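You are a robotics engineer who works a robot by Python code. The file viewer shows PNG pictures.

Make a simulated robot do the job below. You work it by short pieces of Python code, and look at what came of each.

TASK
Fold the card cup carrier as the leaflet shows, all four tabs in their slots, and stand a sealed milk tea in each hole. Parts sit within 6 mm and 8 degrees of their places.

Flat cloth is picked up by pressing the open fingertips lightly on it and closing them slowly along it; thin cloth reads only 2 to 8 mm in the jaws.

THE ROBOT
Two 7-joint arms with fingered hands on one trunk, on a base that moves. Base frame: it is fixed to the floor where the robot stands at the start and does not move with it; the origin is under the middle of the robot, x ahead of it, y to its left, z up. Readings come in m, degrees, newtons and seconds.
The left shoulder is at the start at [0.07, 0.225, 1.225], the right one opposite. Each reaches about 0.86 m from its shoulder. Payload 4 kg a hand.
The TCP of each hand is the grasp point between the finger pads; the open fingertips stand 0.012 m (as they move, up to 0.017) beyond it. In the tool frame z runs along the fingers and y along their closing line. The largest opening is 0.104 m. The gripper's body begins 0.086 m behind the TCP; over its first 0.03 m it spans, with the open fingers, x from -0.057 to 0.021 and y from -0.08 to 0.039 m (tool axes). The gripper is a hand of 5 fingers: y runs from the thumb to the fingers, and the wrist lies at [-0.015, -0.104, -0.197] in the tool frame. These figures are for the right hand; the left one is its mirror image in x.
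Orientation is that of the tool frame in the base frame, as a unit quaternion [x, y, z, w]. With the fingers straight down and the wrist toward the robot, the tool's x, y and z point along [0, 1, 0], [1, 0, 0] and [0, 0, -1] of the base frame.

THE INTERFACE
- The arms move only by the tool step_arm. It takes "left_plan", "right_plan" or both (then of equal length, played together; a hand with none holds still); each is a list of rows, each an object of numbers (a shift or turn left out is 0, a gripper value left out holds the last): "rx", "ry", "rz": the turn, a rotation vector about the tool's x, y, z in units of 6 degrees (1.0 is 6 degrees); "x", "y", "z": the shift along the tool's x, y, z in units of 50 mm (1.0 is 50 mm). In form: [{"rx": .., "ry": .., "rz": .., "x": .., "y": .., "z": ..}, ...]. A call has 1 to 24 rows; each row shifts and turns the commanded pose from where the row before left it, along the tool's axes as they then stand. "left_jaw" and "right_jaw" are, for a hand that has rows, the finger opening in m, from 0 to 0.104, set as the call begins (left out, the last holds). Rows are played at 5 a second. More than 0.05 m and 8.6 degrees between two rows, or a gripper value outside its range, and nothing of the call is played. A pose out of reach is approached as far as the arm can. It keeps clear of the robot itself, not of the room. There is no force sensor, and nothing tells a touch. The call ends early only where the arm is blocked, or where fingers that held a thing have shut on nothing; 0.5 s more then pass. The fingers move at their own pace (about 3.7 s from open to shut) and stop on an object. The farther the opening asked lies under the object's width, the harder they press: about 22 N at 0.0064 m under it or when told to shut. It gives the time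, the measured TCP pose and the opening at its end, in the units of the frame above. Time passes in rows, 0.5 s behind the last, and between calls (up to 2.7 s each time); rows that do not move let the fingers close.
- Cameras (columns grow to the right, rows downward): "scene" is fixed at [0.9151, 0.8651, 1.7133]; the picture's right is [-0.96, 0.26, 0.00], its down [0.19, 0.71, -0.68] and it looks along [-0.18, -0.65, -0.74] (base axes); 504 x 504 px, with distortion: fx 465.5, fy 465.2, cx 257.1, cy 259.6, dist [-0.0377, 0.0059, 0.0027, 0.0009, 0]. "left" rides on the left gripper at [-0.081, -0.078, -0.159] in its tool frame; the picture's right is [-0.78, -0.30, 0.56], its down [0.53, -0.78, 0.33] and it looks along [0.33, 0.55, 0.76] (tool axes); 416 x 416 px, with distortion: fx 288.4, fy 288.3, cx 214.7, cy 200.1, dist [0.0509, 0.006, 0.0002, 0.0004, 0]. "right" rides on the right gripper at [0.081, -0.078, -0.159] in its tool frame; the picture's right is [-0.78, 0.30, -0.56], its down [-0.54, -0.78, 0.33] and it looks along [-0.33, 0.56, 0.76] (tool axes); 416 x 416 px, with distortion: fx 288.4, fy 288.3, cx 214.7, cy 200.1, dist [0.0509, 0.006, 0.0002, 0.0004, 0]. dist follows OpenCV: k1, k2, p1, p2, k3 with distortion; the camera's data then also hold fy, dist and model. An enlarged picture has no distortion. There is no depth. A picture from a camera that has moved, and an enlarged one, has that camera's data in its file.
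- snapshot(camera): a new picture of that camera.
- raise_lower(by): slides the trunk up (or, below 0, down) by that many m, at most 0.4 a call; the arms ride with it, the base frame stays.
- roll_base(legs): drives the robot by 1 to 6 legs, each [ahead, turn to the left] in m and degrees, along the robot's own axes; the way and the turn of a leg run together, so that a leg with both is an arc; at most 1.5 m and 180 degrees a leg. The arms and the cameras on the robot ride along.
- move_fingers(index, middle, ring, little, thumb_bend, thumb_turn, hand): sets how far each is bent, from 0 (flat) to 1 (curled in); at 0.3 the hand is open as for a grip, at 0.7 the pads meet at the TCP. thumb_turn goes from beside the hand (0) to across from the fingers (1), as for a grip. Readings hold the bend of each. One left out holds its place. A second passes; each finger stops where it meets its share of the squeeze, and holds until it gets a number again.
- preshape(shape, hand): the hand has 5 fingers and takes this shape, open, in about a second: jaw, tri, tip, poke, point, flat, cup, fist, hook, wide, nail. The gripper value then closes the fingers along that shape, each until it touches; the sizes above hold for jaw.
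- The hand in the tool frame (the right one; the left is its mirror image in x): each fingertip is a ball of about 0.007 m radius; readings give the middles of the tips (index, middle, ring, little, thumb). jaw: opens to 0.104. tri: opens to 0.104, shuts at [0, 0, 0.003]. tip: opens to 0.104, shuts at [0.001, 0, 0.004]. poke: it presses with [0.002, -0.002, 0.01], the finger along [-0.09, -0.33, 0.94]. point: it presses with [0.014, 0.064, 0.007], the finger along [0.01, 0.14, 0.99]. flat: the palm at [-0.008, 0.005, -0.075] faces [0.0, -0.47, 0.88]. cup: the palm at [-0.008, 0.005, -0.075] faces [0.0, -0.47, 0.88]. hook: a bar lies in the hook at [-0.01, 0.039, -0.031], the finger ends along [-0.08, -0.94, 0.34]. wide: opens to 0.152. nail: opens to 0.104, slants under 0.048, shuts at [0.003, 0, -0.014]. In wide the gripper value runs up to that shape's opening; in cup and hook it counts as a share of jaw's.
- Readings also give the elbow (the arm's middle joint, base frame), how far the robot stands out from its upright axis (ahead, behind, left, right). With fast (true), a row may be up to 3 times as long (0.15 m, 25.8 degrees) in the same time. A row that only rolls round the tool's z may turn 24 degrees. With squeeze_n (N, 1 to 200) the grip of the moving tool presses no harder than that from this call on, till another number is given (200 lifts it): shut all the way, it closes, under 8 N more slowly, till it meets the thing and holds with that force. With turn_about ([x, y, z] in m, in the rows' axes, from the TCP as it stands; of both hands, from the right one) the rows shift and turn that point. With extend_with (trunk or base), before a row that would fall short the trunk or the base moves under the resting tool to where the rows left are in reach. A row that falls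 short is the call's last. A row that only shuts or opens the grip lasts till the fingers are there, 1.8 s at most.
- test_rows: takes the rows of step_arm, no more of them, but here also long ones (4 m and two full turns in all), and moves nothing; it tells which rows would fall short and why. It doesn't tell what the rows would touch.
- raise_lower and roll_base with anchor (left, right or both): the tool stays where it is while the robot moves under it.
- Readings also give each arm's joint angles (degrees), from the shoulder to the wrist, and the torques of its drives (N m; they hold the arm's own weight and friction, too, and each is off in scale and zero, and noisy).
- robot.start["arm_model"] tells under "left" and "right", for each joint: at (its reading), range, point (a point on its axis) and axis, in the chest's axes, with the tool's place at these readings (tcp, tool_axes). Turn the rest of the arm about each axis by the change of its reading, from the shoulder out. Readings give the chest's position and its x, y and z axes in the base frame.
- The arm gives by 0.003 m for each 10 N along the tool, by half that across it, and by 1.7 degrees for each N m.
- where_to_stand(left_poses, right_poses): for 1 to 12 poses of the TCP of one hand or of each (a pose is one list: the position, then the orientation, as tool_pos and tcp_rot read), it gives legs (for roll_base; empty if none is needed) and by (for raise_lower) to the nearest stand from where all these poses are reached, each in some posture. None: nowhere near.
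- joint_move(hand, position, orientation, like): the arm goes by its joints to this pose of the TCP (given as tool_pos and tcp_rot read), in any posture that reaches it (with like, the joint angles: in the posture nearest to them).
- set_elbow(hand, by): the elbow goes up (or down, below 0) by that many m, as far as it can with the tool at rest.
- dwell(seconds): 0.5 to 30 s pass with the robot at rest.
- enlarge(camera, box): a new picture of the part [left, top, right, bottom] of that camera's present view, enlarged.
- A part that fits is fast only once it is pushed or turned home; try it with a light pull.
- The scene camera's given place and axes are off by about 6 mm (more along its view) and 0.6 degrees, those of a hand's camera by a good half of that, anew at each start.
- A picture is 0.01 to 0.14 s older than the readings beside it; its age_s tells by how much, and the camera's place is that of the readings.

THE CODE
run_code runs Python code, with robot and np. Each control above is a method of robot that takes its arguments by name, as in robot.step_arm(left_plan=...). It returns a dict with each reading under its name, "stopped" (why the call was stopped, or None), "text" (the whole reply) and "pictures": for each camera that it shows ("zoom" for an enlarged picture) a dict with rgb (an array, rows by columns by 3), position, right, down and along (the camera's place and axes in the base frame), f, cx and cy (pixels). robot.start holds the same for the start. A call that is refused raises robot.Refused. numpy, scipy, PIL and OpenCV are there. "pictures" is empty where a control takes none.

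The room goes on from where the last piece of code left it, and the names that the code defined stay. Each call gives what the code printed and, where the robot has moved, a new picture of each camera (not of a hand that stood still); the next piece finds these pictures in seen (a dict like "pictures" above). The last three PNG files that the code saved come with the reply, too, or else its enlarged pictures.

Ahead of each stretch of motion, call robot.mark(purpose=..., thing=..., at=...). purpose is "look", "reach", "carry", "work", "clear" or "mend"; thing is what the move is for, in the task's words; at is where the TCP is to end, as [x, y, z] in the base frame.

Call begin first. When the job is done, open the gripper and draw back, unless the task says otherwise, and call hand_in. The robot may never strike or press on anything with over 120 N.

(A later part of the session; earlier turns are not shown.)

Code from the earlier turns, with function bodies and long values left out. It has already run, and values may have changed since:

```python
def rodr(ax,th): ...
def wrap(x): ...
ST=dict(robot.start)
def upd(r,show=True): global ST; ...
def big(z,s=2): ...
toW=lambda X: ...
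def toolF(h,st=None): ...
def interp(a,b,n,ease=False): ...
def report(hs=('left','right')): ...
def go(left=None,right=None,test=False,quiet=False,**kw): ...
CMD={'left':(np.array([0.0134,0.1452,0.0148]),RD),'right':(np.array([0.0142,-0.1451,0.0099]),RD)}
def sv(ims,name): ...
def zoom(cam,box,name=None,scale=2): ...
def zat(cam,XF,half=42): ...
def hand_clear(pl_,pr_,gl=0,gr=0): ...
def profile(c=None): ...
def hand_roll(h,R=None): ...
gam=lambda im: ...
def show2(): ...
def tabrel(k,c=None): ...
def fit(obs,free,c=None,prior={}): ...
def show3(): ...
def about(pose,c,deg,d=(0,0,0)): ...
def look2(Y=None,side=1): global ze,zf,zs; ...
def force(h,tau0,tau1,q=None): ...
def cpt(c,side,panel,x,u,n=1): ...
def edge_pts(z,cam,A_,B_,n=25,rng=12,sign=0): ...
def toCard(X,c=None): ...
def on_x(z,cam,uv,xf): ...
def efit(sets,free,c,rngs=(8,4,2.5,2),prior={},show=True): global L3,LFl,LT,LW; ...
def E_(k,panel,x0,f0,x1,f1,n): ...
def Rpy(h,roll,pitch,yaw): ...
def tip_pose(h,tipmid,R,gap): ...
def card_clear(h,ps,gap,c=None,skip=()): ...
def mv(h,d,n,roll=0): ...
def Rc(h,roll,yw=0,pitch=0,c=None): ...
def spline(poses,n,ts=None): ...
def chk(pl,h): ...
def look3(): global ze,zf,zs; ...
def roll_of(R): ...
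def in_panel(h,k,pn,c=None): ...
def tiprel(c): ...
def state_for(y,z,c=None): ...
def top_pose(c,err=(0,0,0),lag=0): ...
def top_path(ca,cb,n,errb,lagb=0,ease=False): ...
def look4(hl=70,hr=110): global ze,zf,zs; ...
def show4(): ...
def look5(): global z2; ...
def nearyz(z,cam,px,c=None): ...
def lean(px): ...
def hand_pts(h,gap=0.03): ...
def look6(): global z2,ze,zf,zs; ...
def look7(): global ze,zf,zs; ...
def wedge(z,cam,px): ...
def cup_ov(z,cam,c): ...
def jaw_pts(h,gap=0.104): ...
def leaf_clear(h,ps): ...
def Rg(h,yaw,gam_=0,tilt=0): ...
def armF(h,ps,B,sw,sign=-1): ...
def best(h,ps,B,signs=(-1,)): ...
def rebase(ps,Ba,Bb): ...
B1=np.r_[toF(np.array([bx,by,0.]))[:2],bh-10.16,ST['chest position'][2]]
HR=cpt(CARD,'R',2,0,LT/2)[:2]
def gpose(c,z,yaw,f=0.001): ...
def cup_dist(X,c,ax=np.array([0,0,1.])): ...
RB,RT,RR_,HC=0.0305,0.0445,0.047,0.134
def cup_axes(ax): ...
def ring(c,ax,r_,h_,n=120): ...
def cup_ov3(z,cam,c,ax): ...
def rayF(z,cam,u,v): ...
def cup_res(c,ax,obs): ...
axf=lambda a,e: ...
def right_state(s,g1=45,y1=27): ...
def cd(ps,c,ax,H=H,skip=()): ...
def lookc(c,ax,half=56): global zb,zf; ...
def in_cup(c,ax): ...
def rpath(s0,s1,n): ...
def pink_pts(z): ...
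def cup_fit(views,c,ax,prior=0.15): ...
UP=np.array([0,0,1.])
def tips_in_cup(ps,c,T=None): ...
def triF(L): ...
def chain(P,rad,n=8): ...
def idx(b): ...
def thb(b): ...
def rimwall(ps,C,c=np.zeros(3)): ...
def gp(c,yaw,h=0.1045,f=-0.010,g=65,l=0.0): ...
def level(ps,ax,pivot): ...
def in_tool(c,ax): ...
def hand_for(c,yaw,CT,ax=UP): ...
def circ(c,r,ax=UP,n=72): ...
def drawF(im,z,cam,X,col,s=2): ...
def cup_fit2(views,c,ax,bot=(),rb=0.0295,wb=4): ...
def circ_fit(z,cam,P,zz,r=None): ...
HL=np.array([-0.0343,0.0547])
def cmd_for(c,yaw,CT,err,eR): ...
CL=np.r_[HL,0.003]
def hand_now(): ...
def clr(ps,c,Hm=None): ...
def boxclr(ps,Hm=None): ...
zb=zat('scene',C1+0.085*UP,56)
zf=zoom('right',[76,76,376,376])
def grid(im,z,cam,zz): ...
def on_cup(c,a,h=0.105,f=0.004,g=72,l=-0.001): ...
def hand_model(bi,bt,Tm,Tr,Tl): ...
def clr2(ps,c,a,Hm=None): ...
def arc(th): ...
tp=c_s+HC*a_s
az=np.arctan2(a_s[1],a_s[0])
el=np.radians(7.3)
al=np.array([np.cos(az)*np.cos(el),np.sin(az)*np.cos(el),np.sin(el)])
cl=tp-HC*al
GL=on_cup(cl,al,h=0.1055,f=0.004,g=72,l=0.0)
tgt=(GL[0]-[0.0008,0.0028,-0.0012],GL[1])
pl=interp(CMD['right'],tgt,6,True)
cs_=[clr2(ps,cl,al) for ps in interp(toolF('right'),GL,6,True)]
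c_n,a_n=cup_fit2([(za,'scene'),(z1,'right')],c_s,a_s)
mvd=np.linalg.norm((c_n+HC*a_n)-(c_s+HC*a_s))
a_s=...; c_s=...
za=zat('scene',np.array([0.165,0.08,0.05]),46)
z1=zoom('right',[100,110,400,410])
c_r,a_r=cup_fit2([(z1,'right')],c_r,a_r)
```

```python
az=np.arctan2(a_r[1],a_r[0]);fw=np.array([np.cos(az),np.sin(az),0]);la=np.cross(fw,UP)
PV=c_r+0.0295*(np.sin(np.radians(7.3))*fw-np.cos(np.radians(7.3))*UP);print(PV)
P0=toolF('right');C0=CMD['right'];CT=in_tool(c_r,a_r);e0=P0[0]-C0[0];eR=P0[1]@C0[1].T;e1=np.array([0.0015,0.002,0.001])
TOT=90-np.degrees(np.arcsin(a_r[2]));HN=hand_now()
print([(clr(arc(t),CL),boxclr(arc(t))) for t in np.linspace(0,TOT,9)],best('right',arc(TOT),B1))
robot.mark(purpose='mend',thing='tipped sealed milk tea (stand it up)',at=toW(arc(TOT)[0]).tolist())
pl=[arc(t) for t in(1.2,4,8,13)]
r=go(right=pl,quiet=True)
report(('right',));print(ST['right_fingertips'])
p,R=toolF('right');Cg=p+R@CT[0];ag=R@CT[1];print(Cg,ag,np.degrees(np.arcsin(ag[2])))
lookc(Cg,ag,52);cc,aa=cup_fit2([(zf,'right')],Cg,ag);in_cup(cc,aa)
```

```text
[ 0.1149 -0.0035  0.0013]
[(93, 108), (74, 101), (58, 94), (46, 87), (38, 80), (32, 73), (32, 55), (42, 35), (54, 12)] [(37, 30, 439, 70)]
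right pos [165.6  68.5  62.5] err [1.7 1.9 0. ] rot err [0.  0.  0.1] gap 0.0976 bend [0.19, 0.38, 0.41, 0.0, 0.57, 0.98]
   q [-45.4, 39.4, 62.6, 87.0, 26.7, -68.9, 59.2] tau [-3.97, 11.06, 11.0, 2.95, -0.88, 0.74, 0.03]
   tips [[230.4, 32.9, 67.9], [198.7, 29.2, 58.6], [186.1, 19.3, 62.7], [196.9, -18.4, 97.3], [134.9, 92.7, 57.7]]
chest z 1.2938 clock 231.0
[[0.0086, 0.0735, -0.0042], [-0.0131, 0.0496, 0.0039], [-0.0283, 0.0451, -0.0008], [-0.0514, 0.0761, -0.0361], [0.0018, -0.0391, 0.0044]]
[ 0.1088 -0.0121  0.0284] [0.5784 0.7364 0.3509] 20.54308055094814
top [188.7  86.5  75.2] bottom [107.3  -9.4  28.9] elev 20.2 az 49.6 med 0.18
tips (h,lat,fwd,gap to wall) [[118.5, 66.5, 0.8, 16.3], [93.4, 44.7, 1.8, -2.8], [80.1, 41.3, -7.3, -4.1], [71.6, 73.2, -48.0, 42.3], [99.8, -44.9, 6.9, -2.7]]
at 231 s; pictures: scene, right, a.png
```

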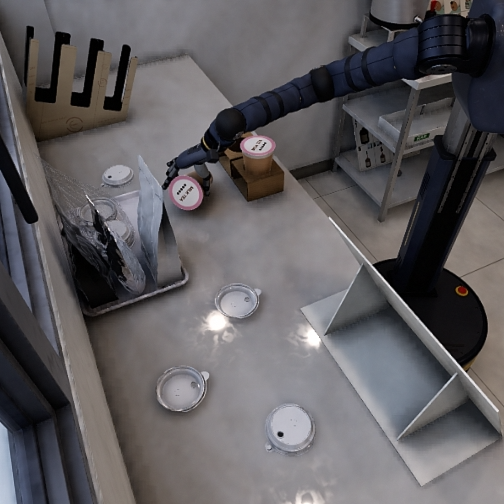

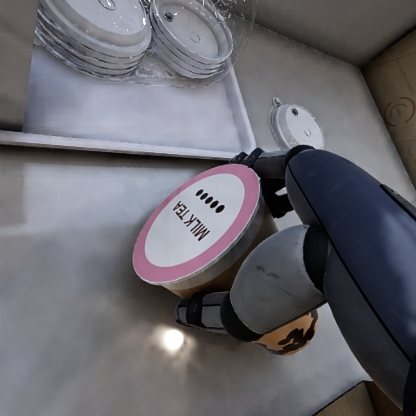

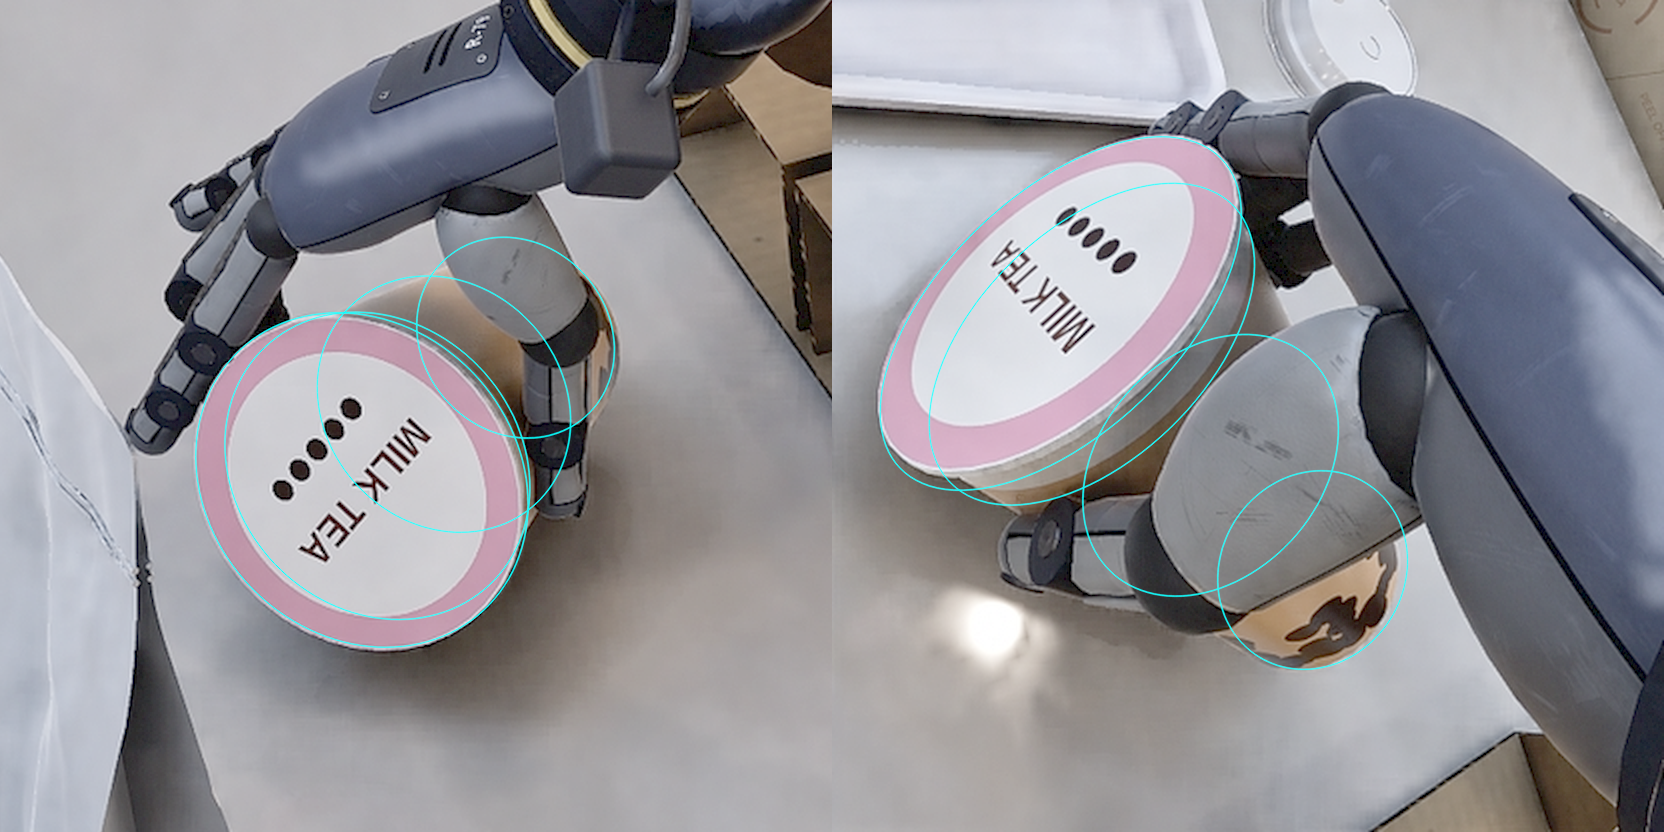

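```python
az=np.arctan2(aa[1],aa[0]);el=np.arcsin(aa[2]);fw=np.array([np.cos(az),np.sin(az),0]);la=np.cross(fw,UP)
PV=cc+0.0295*(np.sin(el)*fw-np.cos(el)*UP);print(PV)
P0=toolF('right');C0=CMD['right'];CT=in_tool(cc,aa);e0=P0[0]-C0[0];eR=P0[1]@C0[1].T;TOT=90-np.degrees(el)
def arc(th):
    Q=rodr(UP,np.radians(10*th/TOT))@rodr(la,np.radians(th));return (PV+Q@(P0[0]-PV)-e0,eR.T@Q@P0[1])
n=13;ts=[TOT*(0.45*t+0.55*(3*t*t-2*t**3)) for t in np.arange(1,n+1)/n]
pl=[arc(t) for t in ts];chk(pl,'right');cs_=[(clr(ps,CL),boxclr(ps)) for ps in pl];print(cs_,best('right',pl[-1],B1))
if np.min(cs_)>10:
    r=go(right=pl,quiet=True)
    report(('right',));print(ST['right_fingertips'])
    p,R=toolF('right');Cg=p+R@CT[0];ag=R@CT[1];print(Cg,ag,np.degrees(np.arcsin(ag[2])))
    lookc(Cg,ag,56);cc,aa=cup_fit2([(zf,'right')],Cg,ag);in_cup(cc,aa);cc2,aa2=cup_fit2([(zb,'scene'),(zf,'right')],Cg,ag)
```

```text
[ 0.1139 -0.0016  0.0012]
right max step mm 0.0128 deg 6.9
[(64, 97), (57, 93), (50, 88), (44, 83), (39, 78), (35, 73), (33, 68), (36, 62), (42, 50), (51, 38), (55, 27), (59, 18), (60, 11)] [(35, 30, 446, 59)]
right pos [ 96.2 -21.3 105.3] err [3.  2.9 1.3] rot err [0.1 0.3 0.2] gap 0.0968 bend [0.2, 0.38, 0.41, 0.0, 0.58, 0.99]
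   q [-35.8, 19.6, 97.7, 58.8, 113.3, -59.6, -14.7] tau [-10.88, 8.56, 6.44, 4.15, 1.02, 0.24, -0.3]
   tips [[158.0, -56.3, 120.0], [140.2, -46.1, 95.6], [133.7, -52.8, 81.0], [140.7, -103.5, 73.8], [64.4, 0.8, 101.4]]
chest z 1.2933 clock 234.1
[[0.0083, 0.072, -0.0033], [-0.0131, 0.0496, 0.0039], [-0.0296, 0.046, -0.0002], [-0.0514, 0.0761, -0.0361], [0.0005, -0.0387, 0.0039]]
[ 0.0998 -0.0258  0.0025] [ 0.0055 -0.0017  1.    ] 89.67036341632098
top [101.6 -25.9 134.8] bottom [103.  -24.5   0.8] elev 89.2 az -134.1 med 0.47
tips (h,lat,fwd,gap to wall) [[118.9, 64.0, 0.5, 13.8], [94.7, 43.4, 0.5, -4.2], [80.1, 40.9, -8.7, -4.2], [73.4, 71.6, -49.7, 41.9], [100.8, -45.6, 4.8, -2.4]]
top [ 99.8 -25.7 135.7] bottom [100.9 -26.2   1.7] elev 89.5 az 157.7 med 0.41
at 234 s; pictures: scene, right, a.png
```

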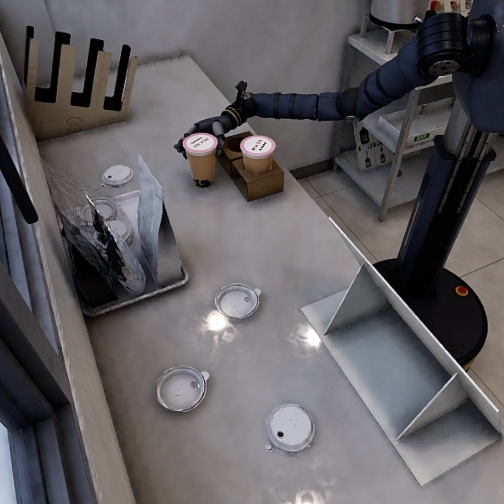

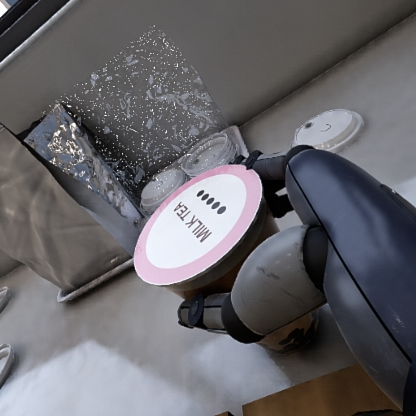

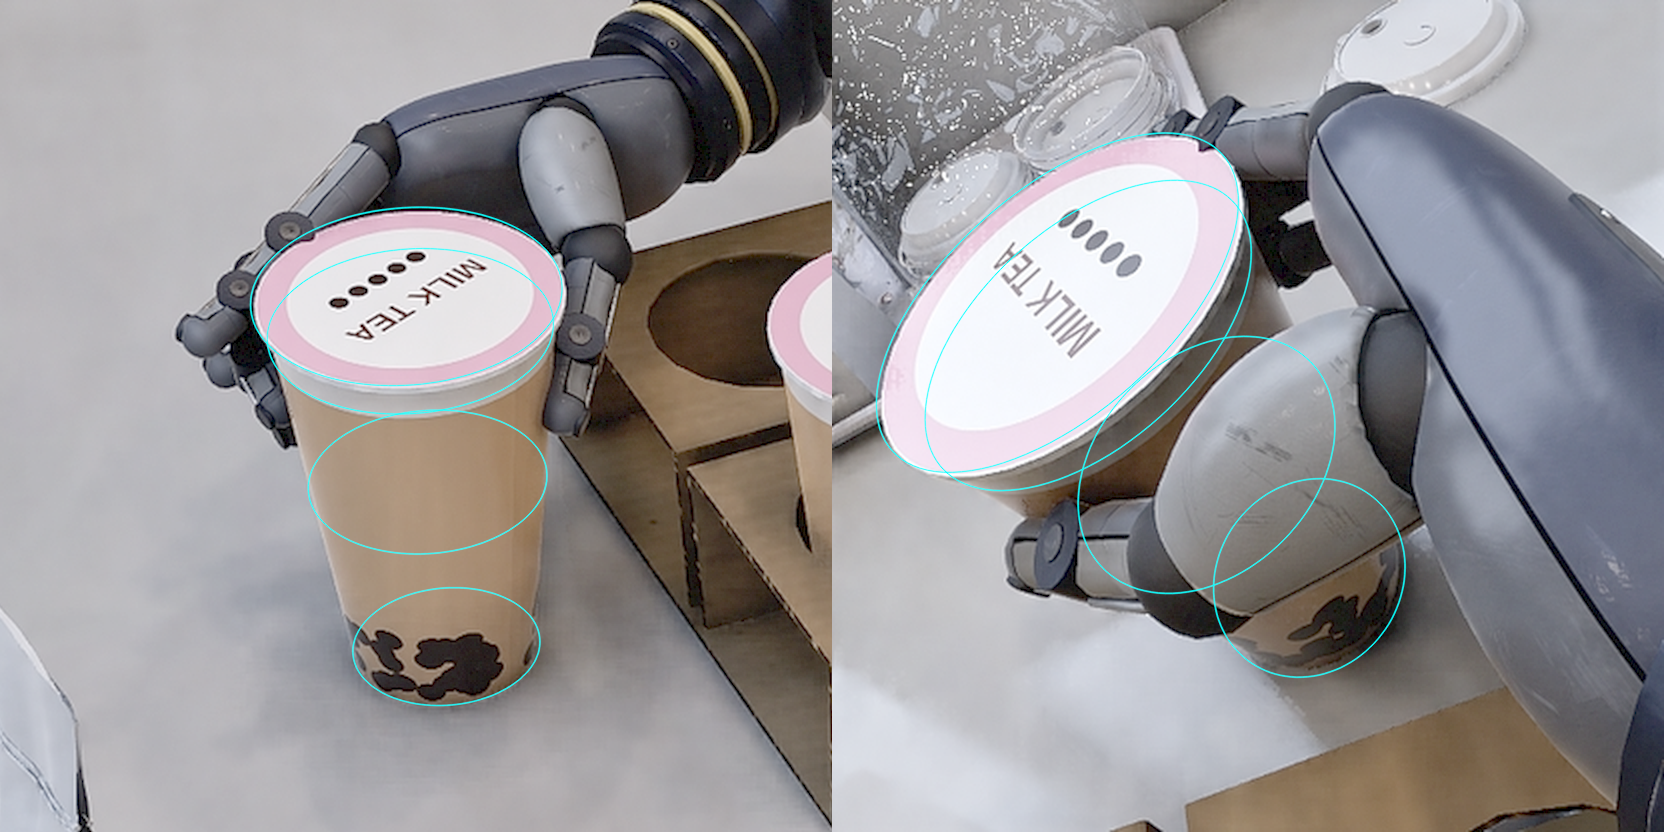

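```python
cm=(cc+cc2)/2;am=aa+aa2;am/=np.linalg.norm(am);CT=in_tool(cm,am)
robot.mark(purpose='carry',thing='second sealed milk tea',at=toW(hand_for(np.r_[HR,0.003],-25,CT)[0]).tolist())
p0,R0=CMD['right']
pl=[(p0+np.array([0,dy,dz])/1000,R0) for dy,dz in((0,2),(-0.5,7),(-1.5,14),(-3,22))]
r=go(right=pl,quiet=True)
report(('right',));print(ST['right_fingertips'])
p,R=toolF('right');Cg=p+R@CT[0];ag=R@CT[1];print(Cg,ag,np.degrees(np.arcsin(ag[2])))
lookc(Cg,ag,56);cc,aa=cup_fit2([(zf,'right')],Cg,ag);in_cup(cc,aa);cc2,aa2=cup_fit2([(zb,'scene'),(zf,'right')],Cg,ag)
zs=zat('scene',np.r_[HR,0.067],22);im=np.ascontiguousarray(gam(big(zs)));drawF(im,zs,'scene',circ(np.r_[HR,0.067],0.0395),(255,0,255));sv([im],'b.png')
```

```text
right pos [ 94.  -24.5 125.7] err [ 0.8  2.7 -0.3] rot err [0.1 0.3 0.2] gap 0.0968 bend [0.2, 0.37, 0.4, 0.0, 0.57, 0.99]
   q [-37.7, 18.9, 98.0, 62.9, 112.9, -58.9, -10.5] tau [-10.85, 10.35, 8.58, 5.58, 2.08, 0.21, -0.01]
   tips [[156.6, -61.0, 141.1], [137.6, -50.1, 115.0], [132.0, -57.2, 101.4], [138.5, -106.7, 94.2], [63.5, -3.6, 120.4]]
chest z 1.2931 clock 236.1
[[0.0086, 0.0734, -0.0043], [-0.0144, 0.0495, 0.0034], [-0.0299, 0.047, -0.0009], [-0.0514, 0.0761, -0.0361], [-0.0011, -0.0371, 0.004]]
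[ 0.0997 -0.0286  0.0217] [-0.0094 -0.0035  0.9999] 89.42525472898656
top [101.  -30.3 153.2] bottom [103.2 -31.1  19.2] elev 89.0 az 159.7 med 0.74
tips (h,lat,fwd,gap to wall) [[120.8, 63.3, 0.1, 12.9], [95.1, 41.0, 0.3, -6.7], [81.5, 39.3, -8.6, -6.0], [73.9, 69.0, -48.8, 39.1], [102.0, -46.2, 5.0, -1.9]]
top [ 98.3 -32.2 155.3] bottom [ 98.6 -32.7  21.3] elev 89.7 az 115.5 med 0.51
at 236 s; pictures: scene, right, a.png, b.png
```

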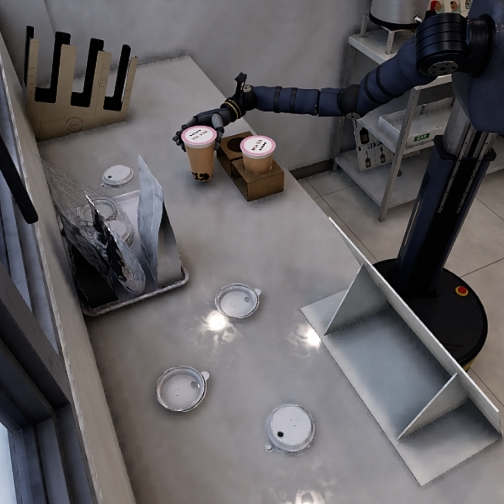

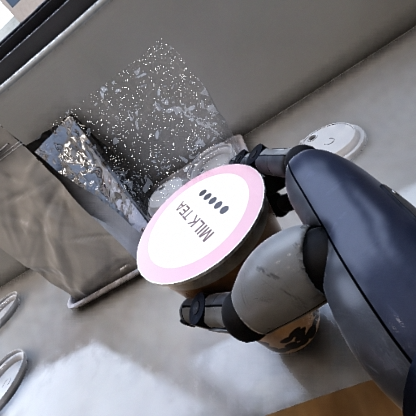

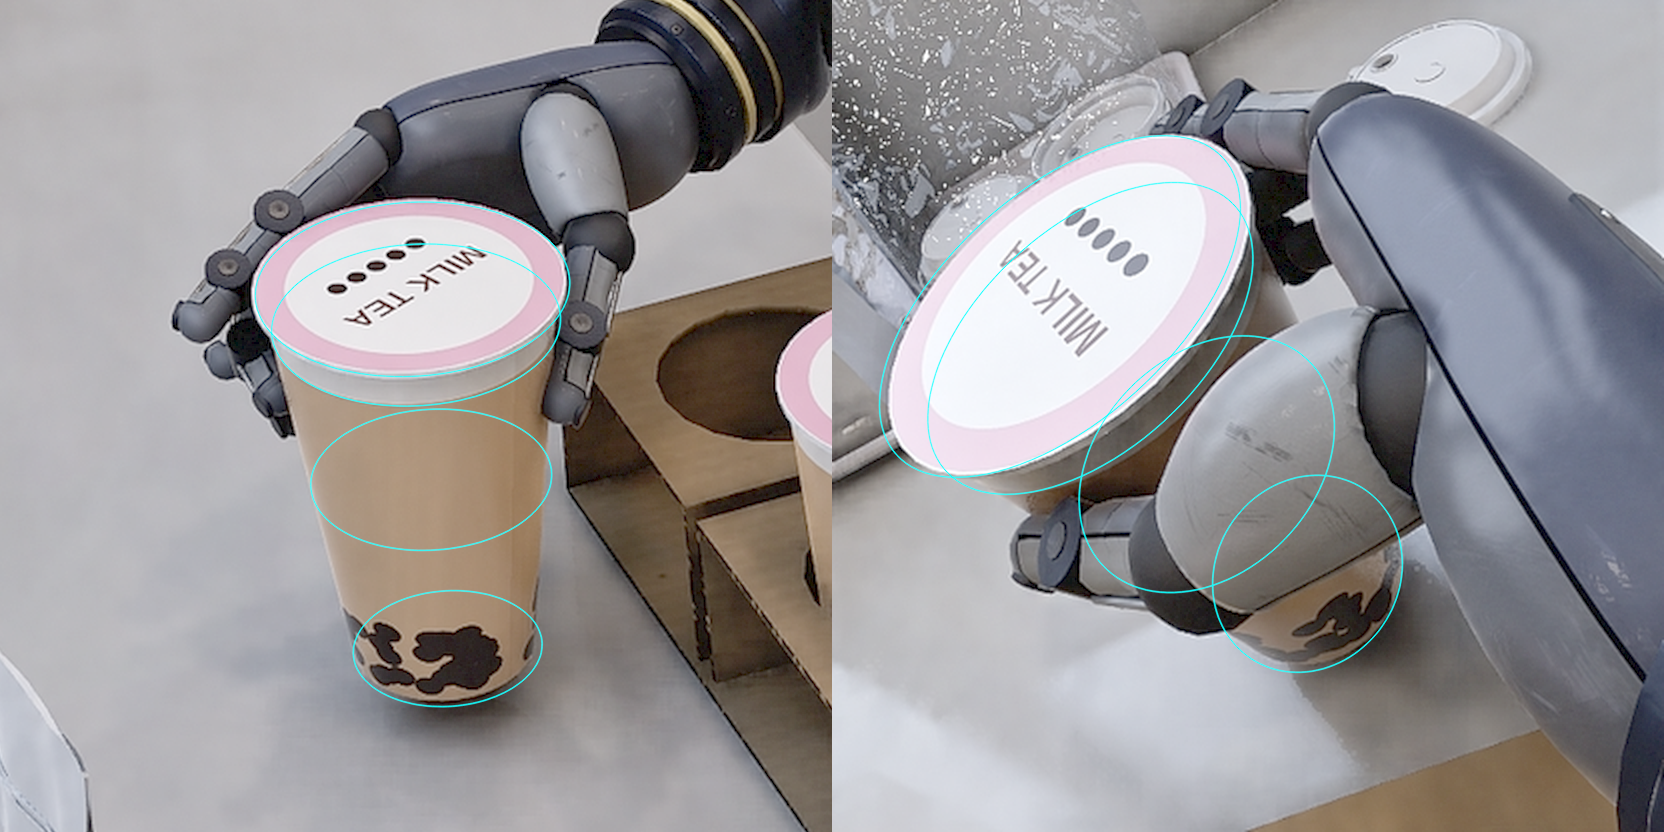

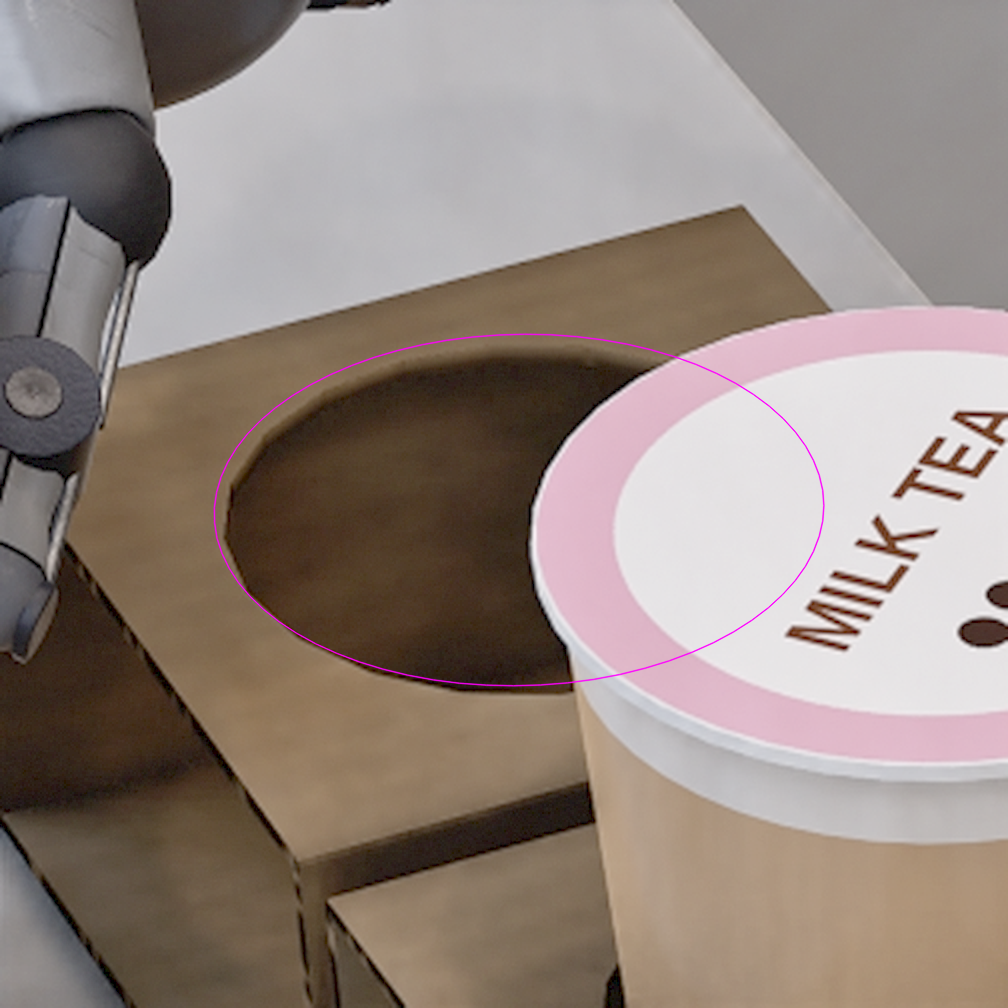

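```python
o=circ_fit(zs,'scene',[(222,530),(247,598),(300,640),(380,673),(470,692),(560,694),(262,432),(330,385),(420,352),(540,340),(640,348)],0.067,0.0394);print(o)
HR=o[0][:2]/1000
cm=(cc+2*cc2)/3;am=aa+2*aa2;am/=np.linalg.norm(am);CT=in_tool(cm,am);HN=hand_now()
def hand_for2(c,dyaw):
    R=rodr(UP,np.radians(dyaw))@toolF('right')[1];a=R@CT[1];k=np.cross(a,UP);R=rodr(k/np.linalg.norm(k),np.arcsin(np.linalg.norm(k)))@R
    return np.asarray(c)-R@CT[0],R
y=toolF('right')[1][:,1];print('hand yaw',np.degrees(np.arctan2(y[1],y[0])))
for dy in(-5,0,5):
    Ef=hand_for2(np.r_[HR,0.003],dy);print(dy,boxclr(Ef),clr(Ef,CL),best('right',Ef,B1),((Ef[0]+np.array(ST['right_fingertips'])@Ef[1].T)*1000).round().tolist())
e2=np.array([0.0008,0.0015,0]);eR=toolF('right')[1]@CMD['right'][1].T
def cf(c,dy=0):
    p,R=hand_for2(c,dy);return p-e2,eR.T@R
way=[CMD['right'],cf([0.095,-0.046,0.066]),cf([0.070,-0.060,0.091]),cf([0.015,-0.066,0.095]),cf(np.r_[HR,0.086])]
pl=spline(way,13,[0,3.5,6,9,13]);chk(pl,'right')
for ps in pl:
    c=ps[0]+e2+ps[1]@CT[0];print((c*1000).round(),clr(ps,CL),round(np.linalg.norm(c[:2]-HL)*1000))
r=go(right=pl+interp(pl[-1],cf(np.r_[HR,0.003]),3),test=True)
```

```text
(array([-33.1, -63.6,  35. ]), np.float64(1.0))
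hand yaw -29.09291123977721
-5 9 41 [(27, 30, 461, 73)] [[21.0, -98.0, 123.0], [3.0, -85.0, 97.0], [-3.0, -92.0, 83.0], [-1.0, -142.0, 76.0], [-66.0, -32.0, 103.0]]
0 9 45 [(29, 30, 469, 67)] [[24.0, -93.0, 123.0], [5.0, -82.0, 97.0], [-1.0, -89.0, 83.0], [6.0, -139.0, 76.0], [-69.0, -36.0, 103.0]]
5 9 49 [(29, 30, 476, 61)] [[27.0, -88.0, 123.0], [6.0, -79.0, 97.0], [1.0, -86.0, 83.0], [12.0, -135.0, 76.0], [-71.0, -39.0, 103.0]]
right max step mm 0.0205 deg 0.2
[100. -36.  35.] 61 162
[ 99. -40.  48.] 63 163
[ 97. -44.  60.] 67 164
[ 93. -49.  72.] 72 164
[ 83. -55.  84.] 76 161
[ 71. -60.  91.] 76 156
[ 54. -63.  93.] 72 147
[ 33. -65.  95.] 69 138
[ 16. -66.  95.] 67 131
[  1. -66.  94.] 66 126
[-12. -66.  93.] 65 123
[-23. -65.  90.] 64 120
[-33. -64.  86.] 62 119
every row is in reach
right fingertips at the last pose, as now bent (base frame): [[0.717, -0.293, 0.983], [0.697, -0.286, 0.958], [0.692, -0.294, 0.944], [0.707, -0.341, 0.936], [0.615, -0.252, 0.963]]
at 236 s; pictures: scene
```

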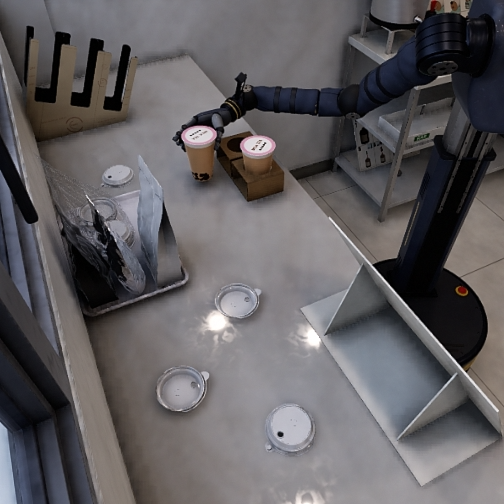

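```python
r=go(right=pl,quiet=True)
report(('right',));print(ST['right_fingertips'])
p,R=toolF('right');Cg=p+R@CT[0];ag=R@CT[1];print(Cg,ag)
lookc(Cg,ag,60);cc,aa=cup_fit2([(zf,'right')],Cg,ag);cc2,aa2=cup_fit2([(zb,'scene'),(zf,'right')],Cg,ag);in_cup(cc2,aa2)
zs=zat('scene',np.r_[HR,0.075],24);zr=zoom('right',[215,280,351,416])
ims=[]
for z,cam in((zs,'scene'),(zr,'right')):
    im=np.ascontiguousarray(gam(big(z)))
    drawF(im,z,cam,circ(Cg,0.0295,ag),(255,255,0));drawF(im,z,cam,circ(np.r_[HR,0.067],0.0395),(255,0,255));ims.append(im)
sv(ims,'b.png')
```

```text
right pos [-40.3 -55.7 191.7] err [-1.   2.2  0.5] rot err [-0.2  0.1  0.1] gap 0.0964 bend [0.2, 0.37, 0.4, 0.0, 0.58, 1.0]
   q [-46.6, 1.6, 106.2, 80.8, 118.7, -66.7, -2.7] tau [-14.41, 6.8, 10.05, 4.2, 2.15, 0.43, -0.03]
   tips [[22.2, -92.3, 207.0], [4.1, -82.0, 182.0], [-2.4, -88.5, 167.4], [3.9, -138.1, 160.2], [-71.4, -34.8, 185.4]]
chest z 1.2931 clock 239.2
[[0.0086, 0.0734, -0.0043], [-0.0134, 0.0507, 0.0031], [-0.0299, 0.047, -0.0009], [-0.0514, 0.0761, -0.0361], [-0.0022, -0.0377, 0.0039]]
[-0.0345 -0.0635  0.0866] [-0.0045  0.0063  1.    ]
top [-34.  -62.1 217. ] bottom [-37.2 -66.9  83.2] elev 87.5 az 55.7 med 0.6
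top [-35.2 -63.1 220.5] bottom [-33.4 -64.5  86.5] elev 89.0 az 141.3 med 0.47
tips (h,lat,fwd,gap to wall) [[119.4, 64.1, 2.6, 13.9], [94.9, 42.9, 2.9, -4.6], [80.2, 40.1, -6.0, -5.5], [72.4, 69.8, -46.2, 38.4], [99.7, -45.9, 7.1, -1.7]]
at 239 s; pictures: scene, right, a.png, b.png
```

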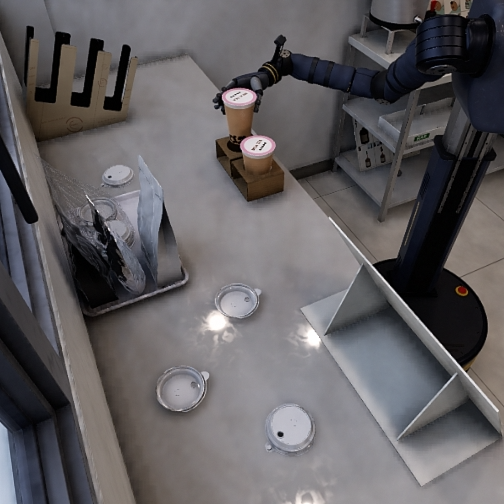

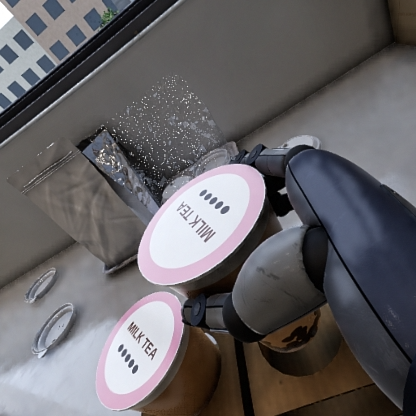

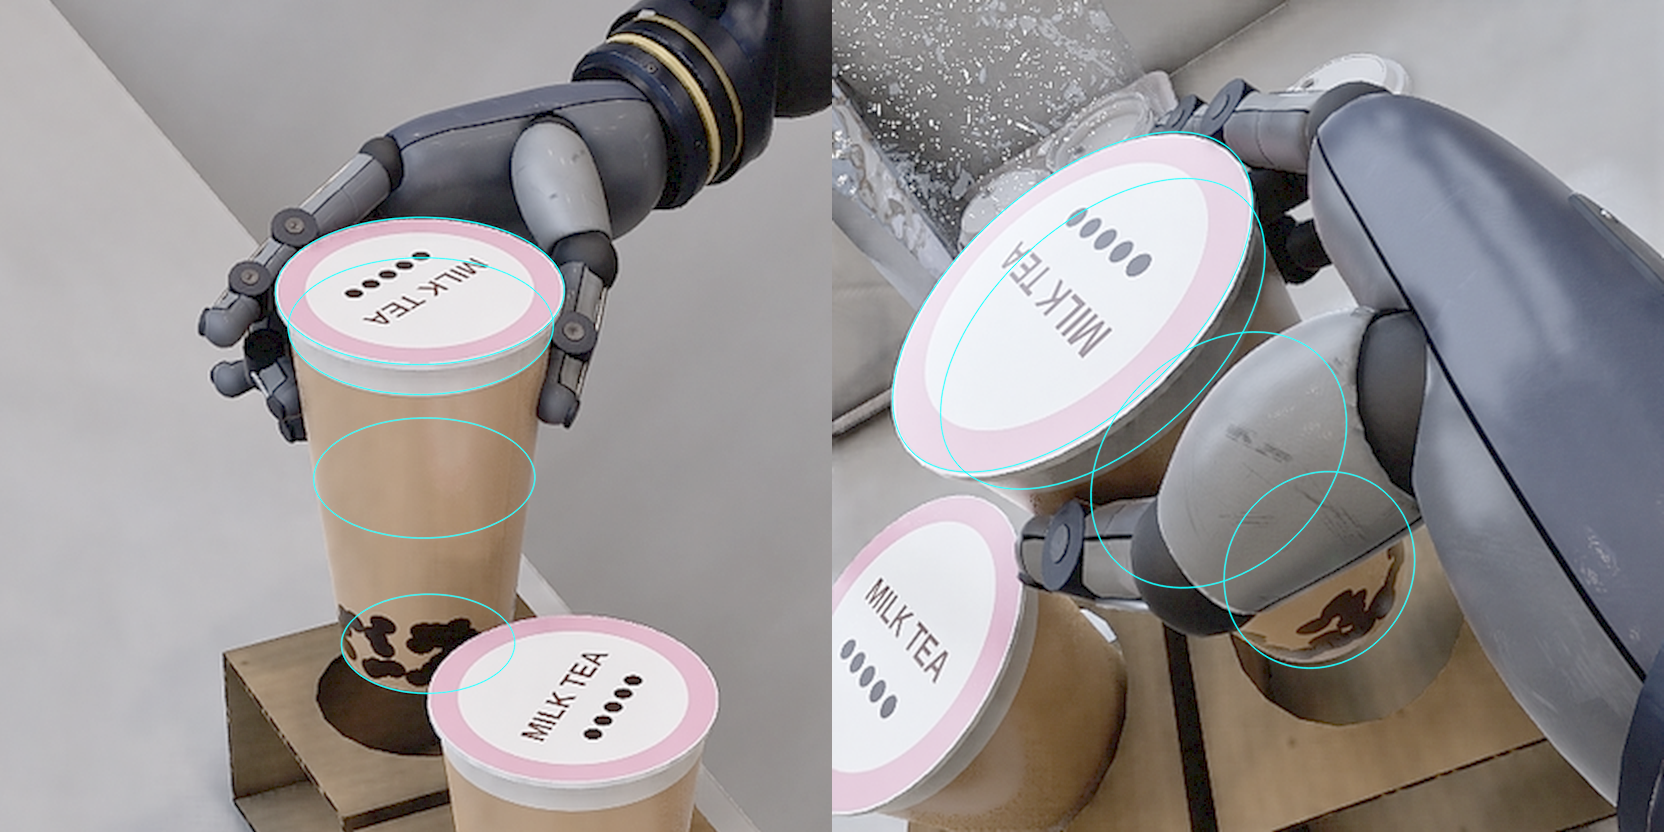

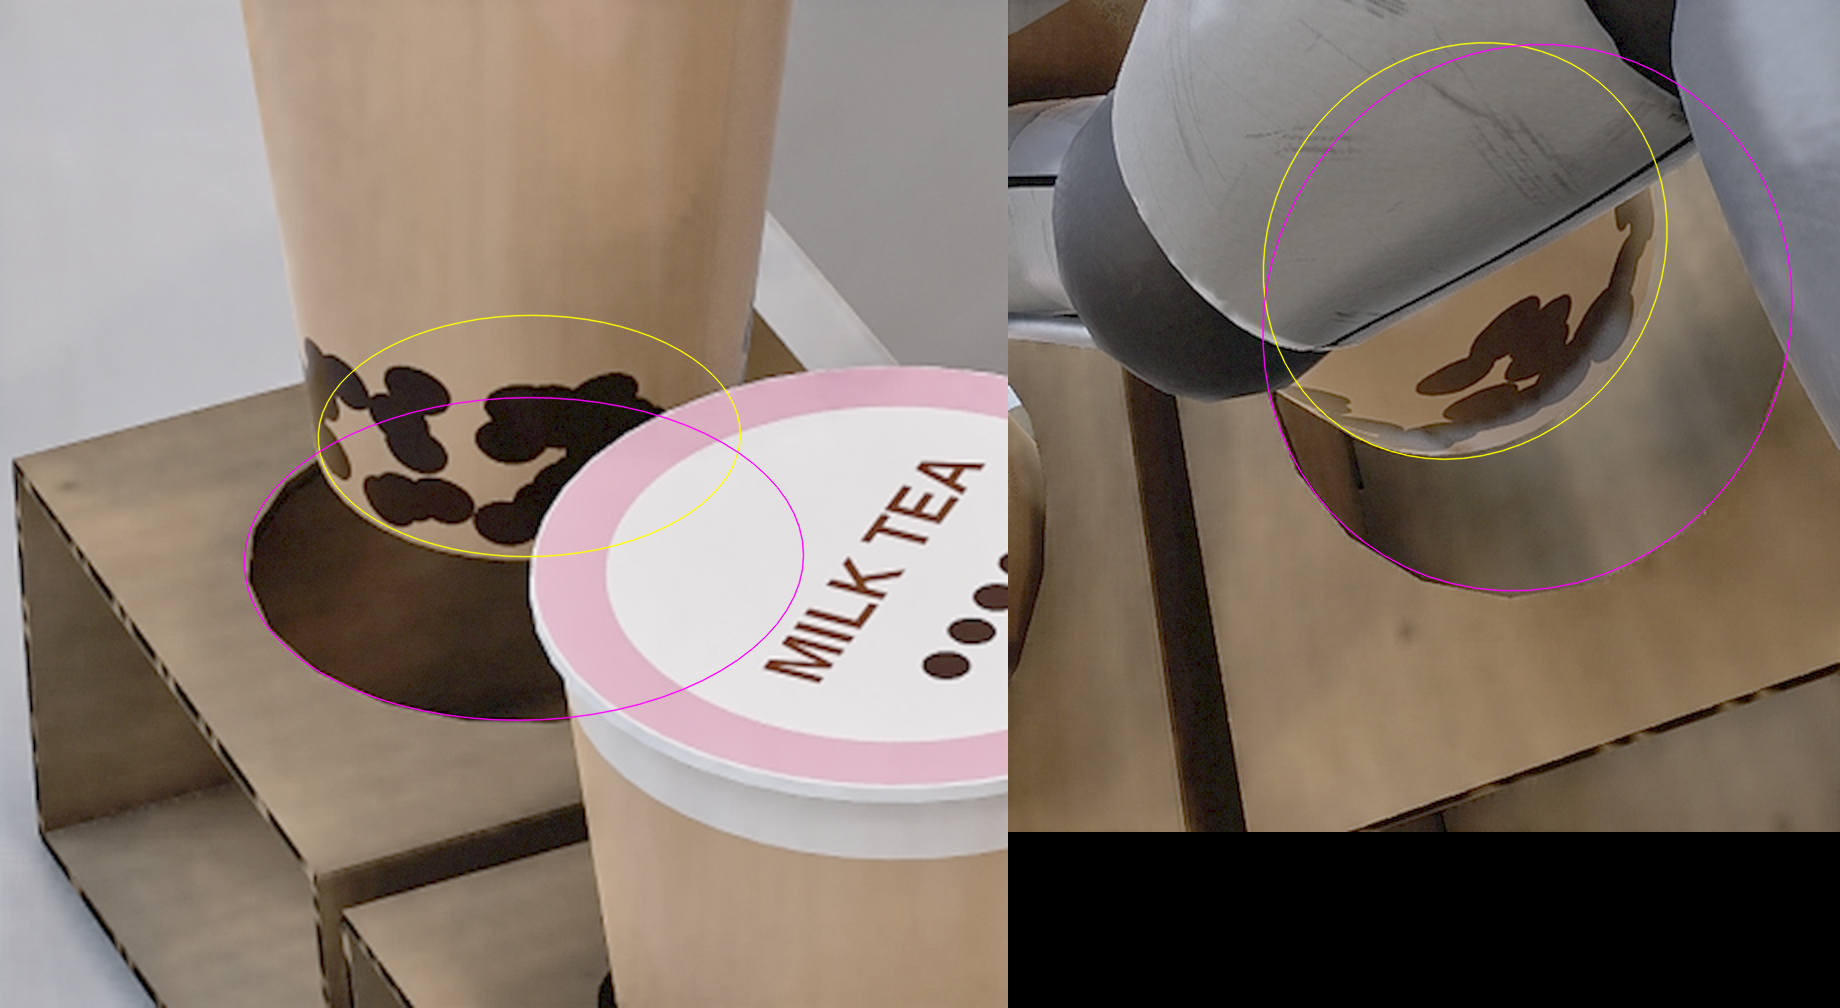

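```python
HR=np.array([-0.0336,-0.0637])
p0,R0=CMD['right'];tgt=(p0+[0.0008,-0.0005,-0.070],R0)
pl=interp(CMD['right'],tgt,8,True);chk(pl,'right')
r=go(right=pl,quiet=True)
report(('right',));print(ST['right_fingertips'])
p,R=toolF('right');Cg=p+R@CT[0];ag=R@CT[1];print(Cg,ag)
lookc(Cg,ag,50);cc2,aa2=cup_fit2([(zb,'scene'),(zf,'right')],Cg,ag)
zs=zat('scene',np.r_[HR,0.075],24);zr=zoom('right',[215,280,351,416])
ims=[]
for z,cam in((zs,'scene'),(zr,'right')):
    im=np.ascontiguousarray(gam(big(z)));hh=0.067-Cg[2]
    drawF(im,z,cam,circ(Cg+hh*ag,RB+0.107*hh,ag),(255,255,0));ims.append(im)
sv(ims,'b.png')
```

```text
right max step mm 0.0108 deg 0.0
right pos [-36.3 -56.7 122. ] err [2.2 1.7 0.8] rot err [-0.1  0.1  0.3] gap 0.0963 bend [0.2, 0.37, 0.4, 0.0, 0.44, 1.0]
   q [-41.7, 3.6, 104.6, 70.4, 118.0, -69.1, -13.3] tau [-14.3, 7.32, 9.25, 5.14, 2.16, 0.07, 0.02]
   tips [[26.3, -93.2, 137.1], [7.9, -82.8, 111.0], [1.6, -89.4, 97.6], [8.1, -138.9, 90.3], [-68.4, -36.7, 116.1]]
chest z 1.2932 clock 241.3
[[0.0086, 0.0734, -0.0043], [-0.0146, 0.0503, 0.0034], [-0.0299, 0.047, -0.0009], [-0.0514, 0.0761, -0.0361], [-0.0022, -0.0381, 0.0028]]
[-0.0306 -0.0643  0.0168] [-0.0035  0.0045  1.    ]
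top [-33.4 -64.6 150.9] bottom [-31.5 -63.1  16.9] elev 89.0 az -141.4 med 0.6
at 241 s; pictures: scene, right, a.png, b.png
```

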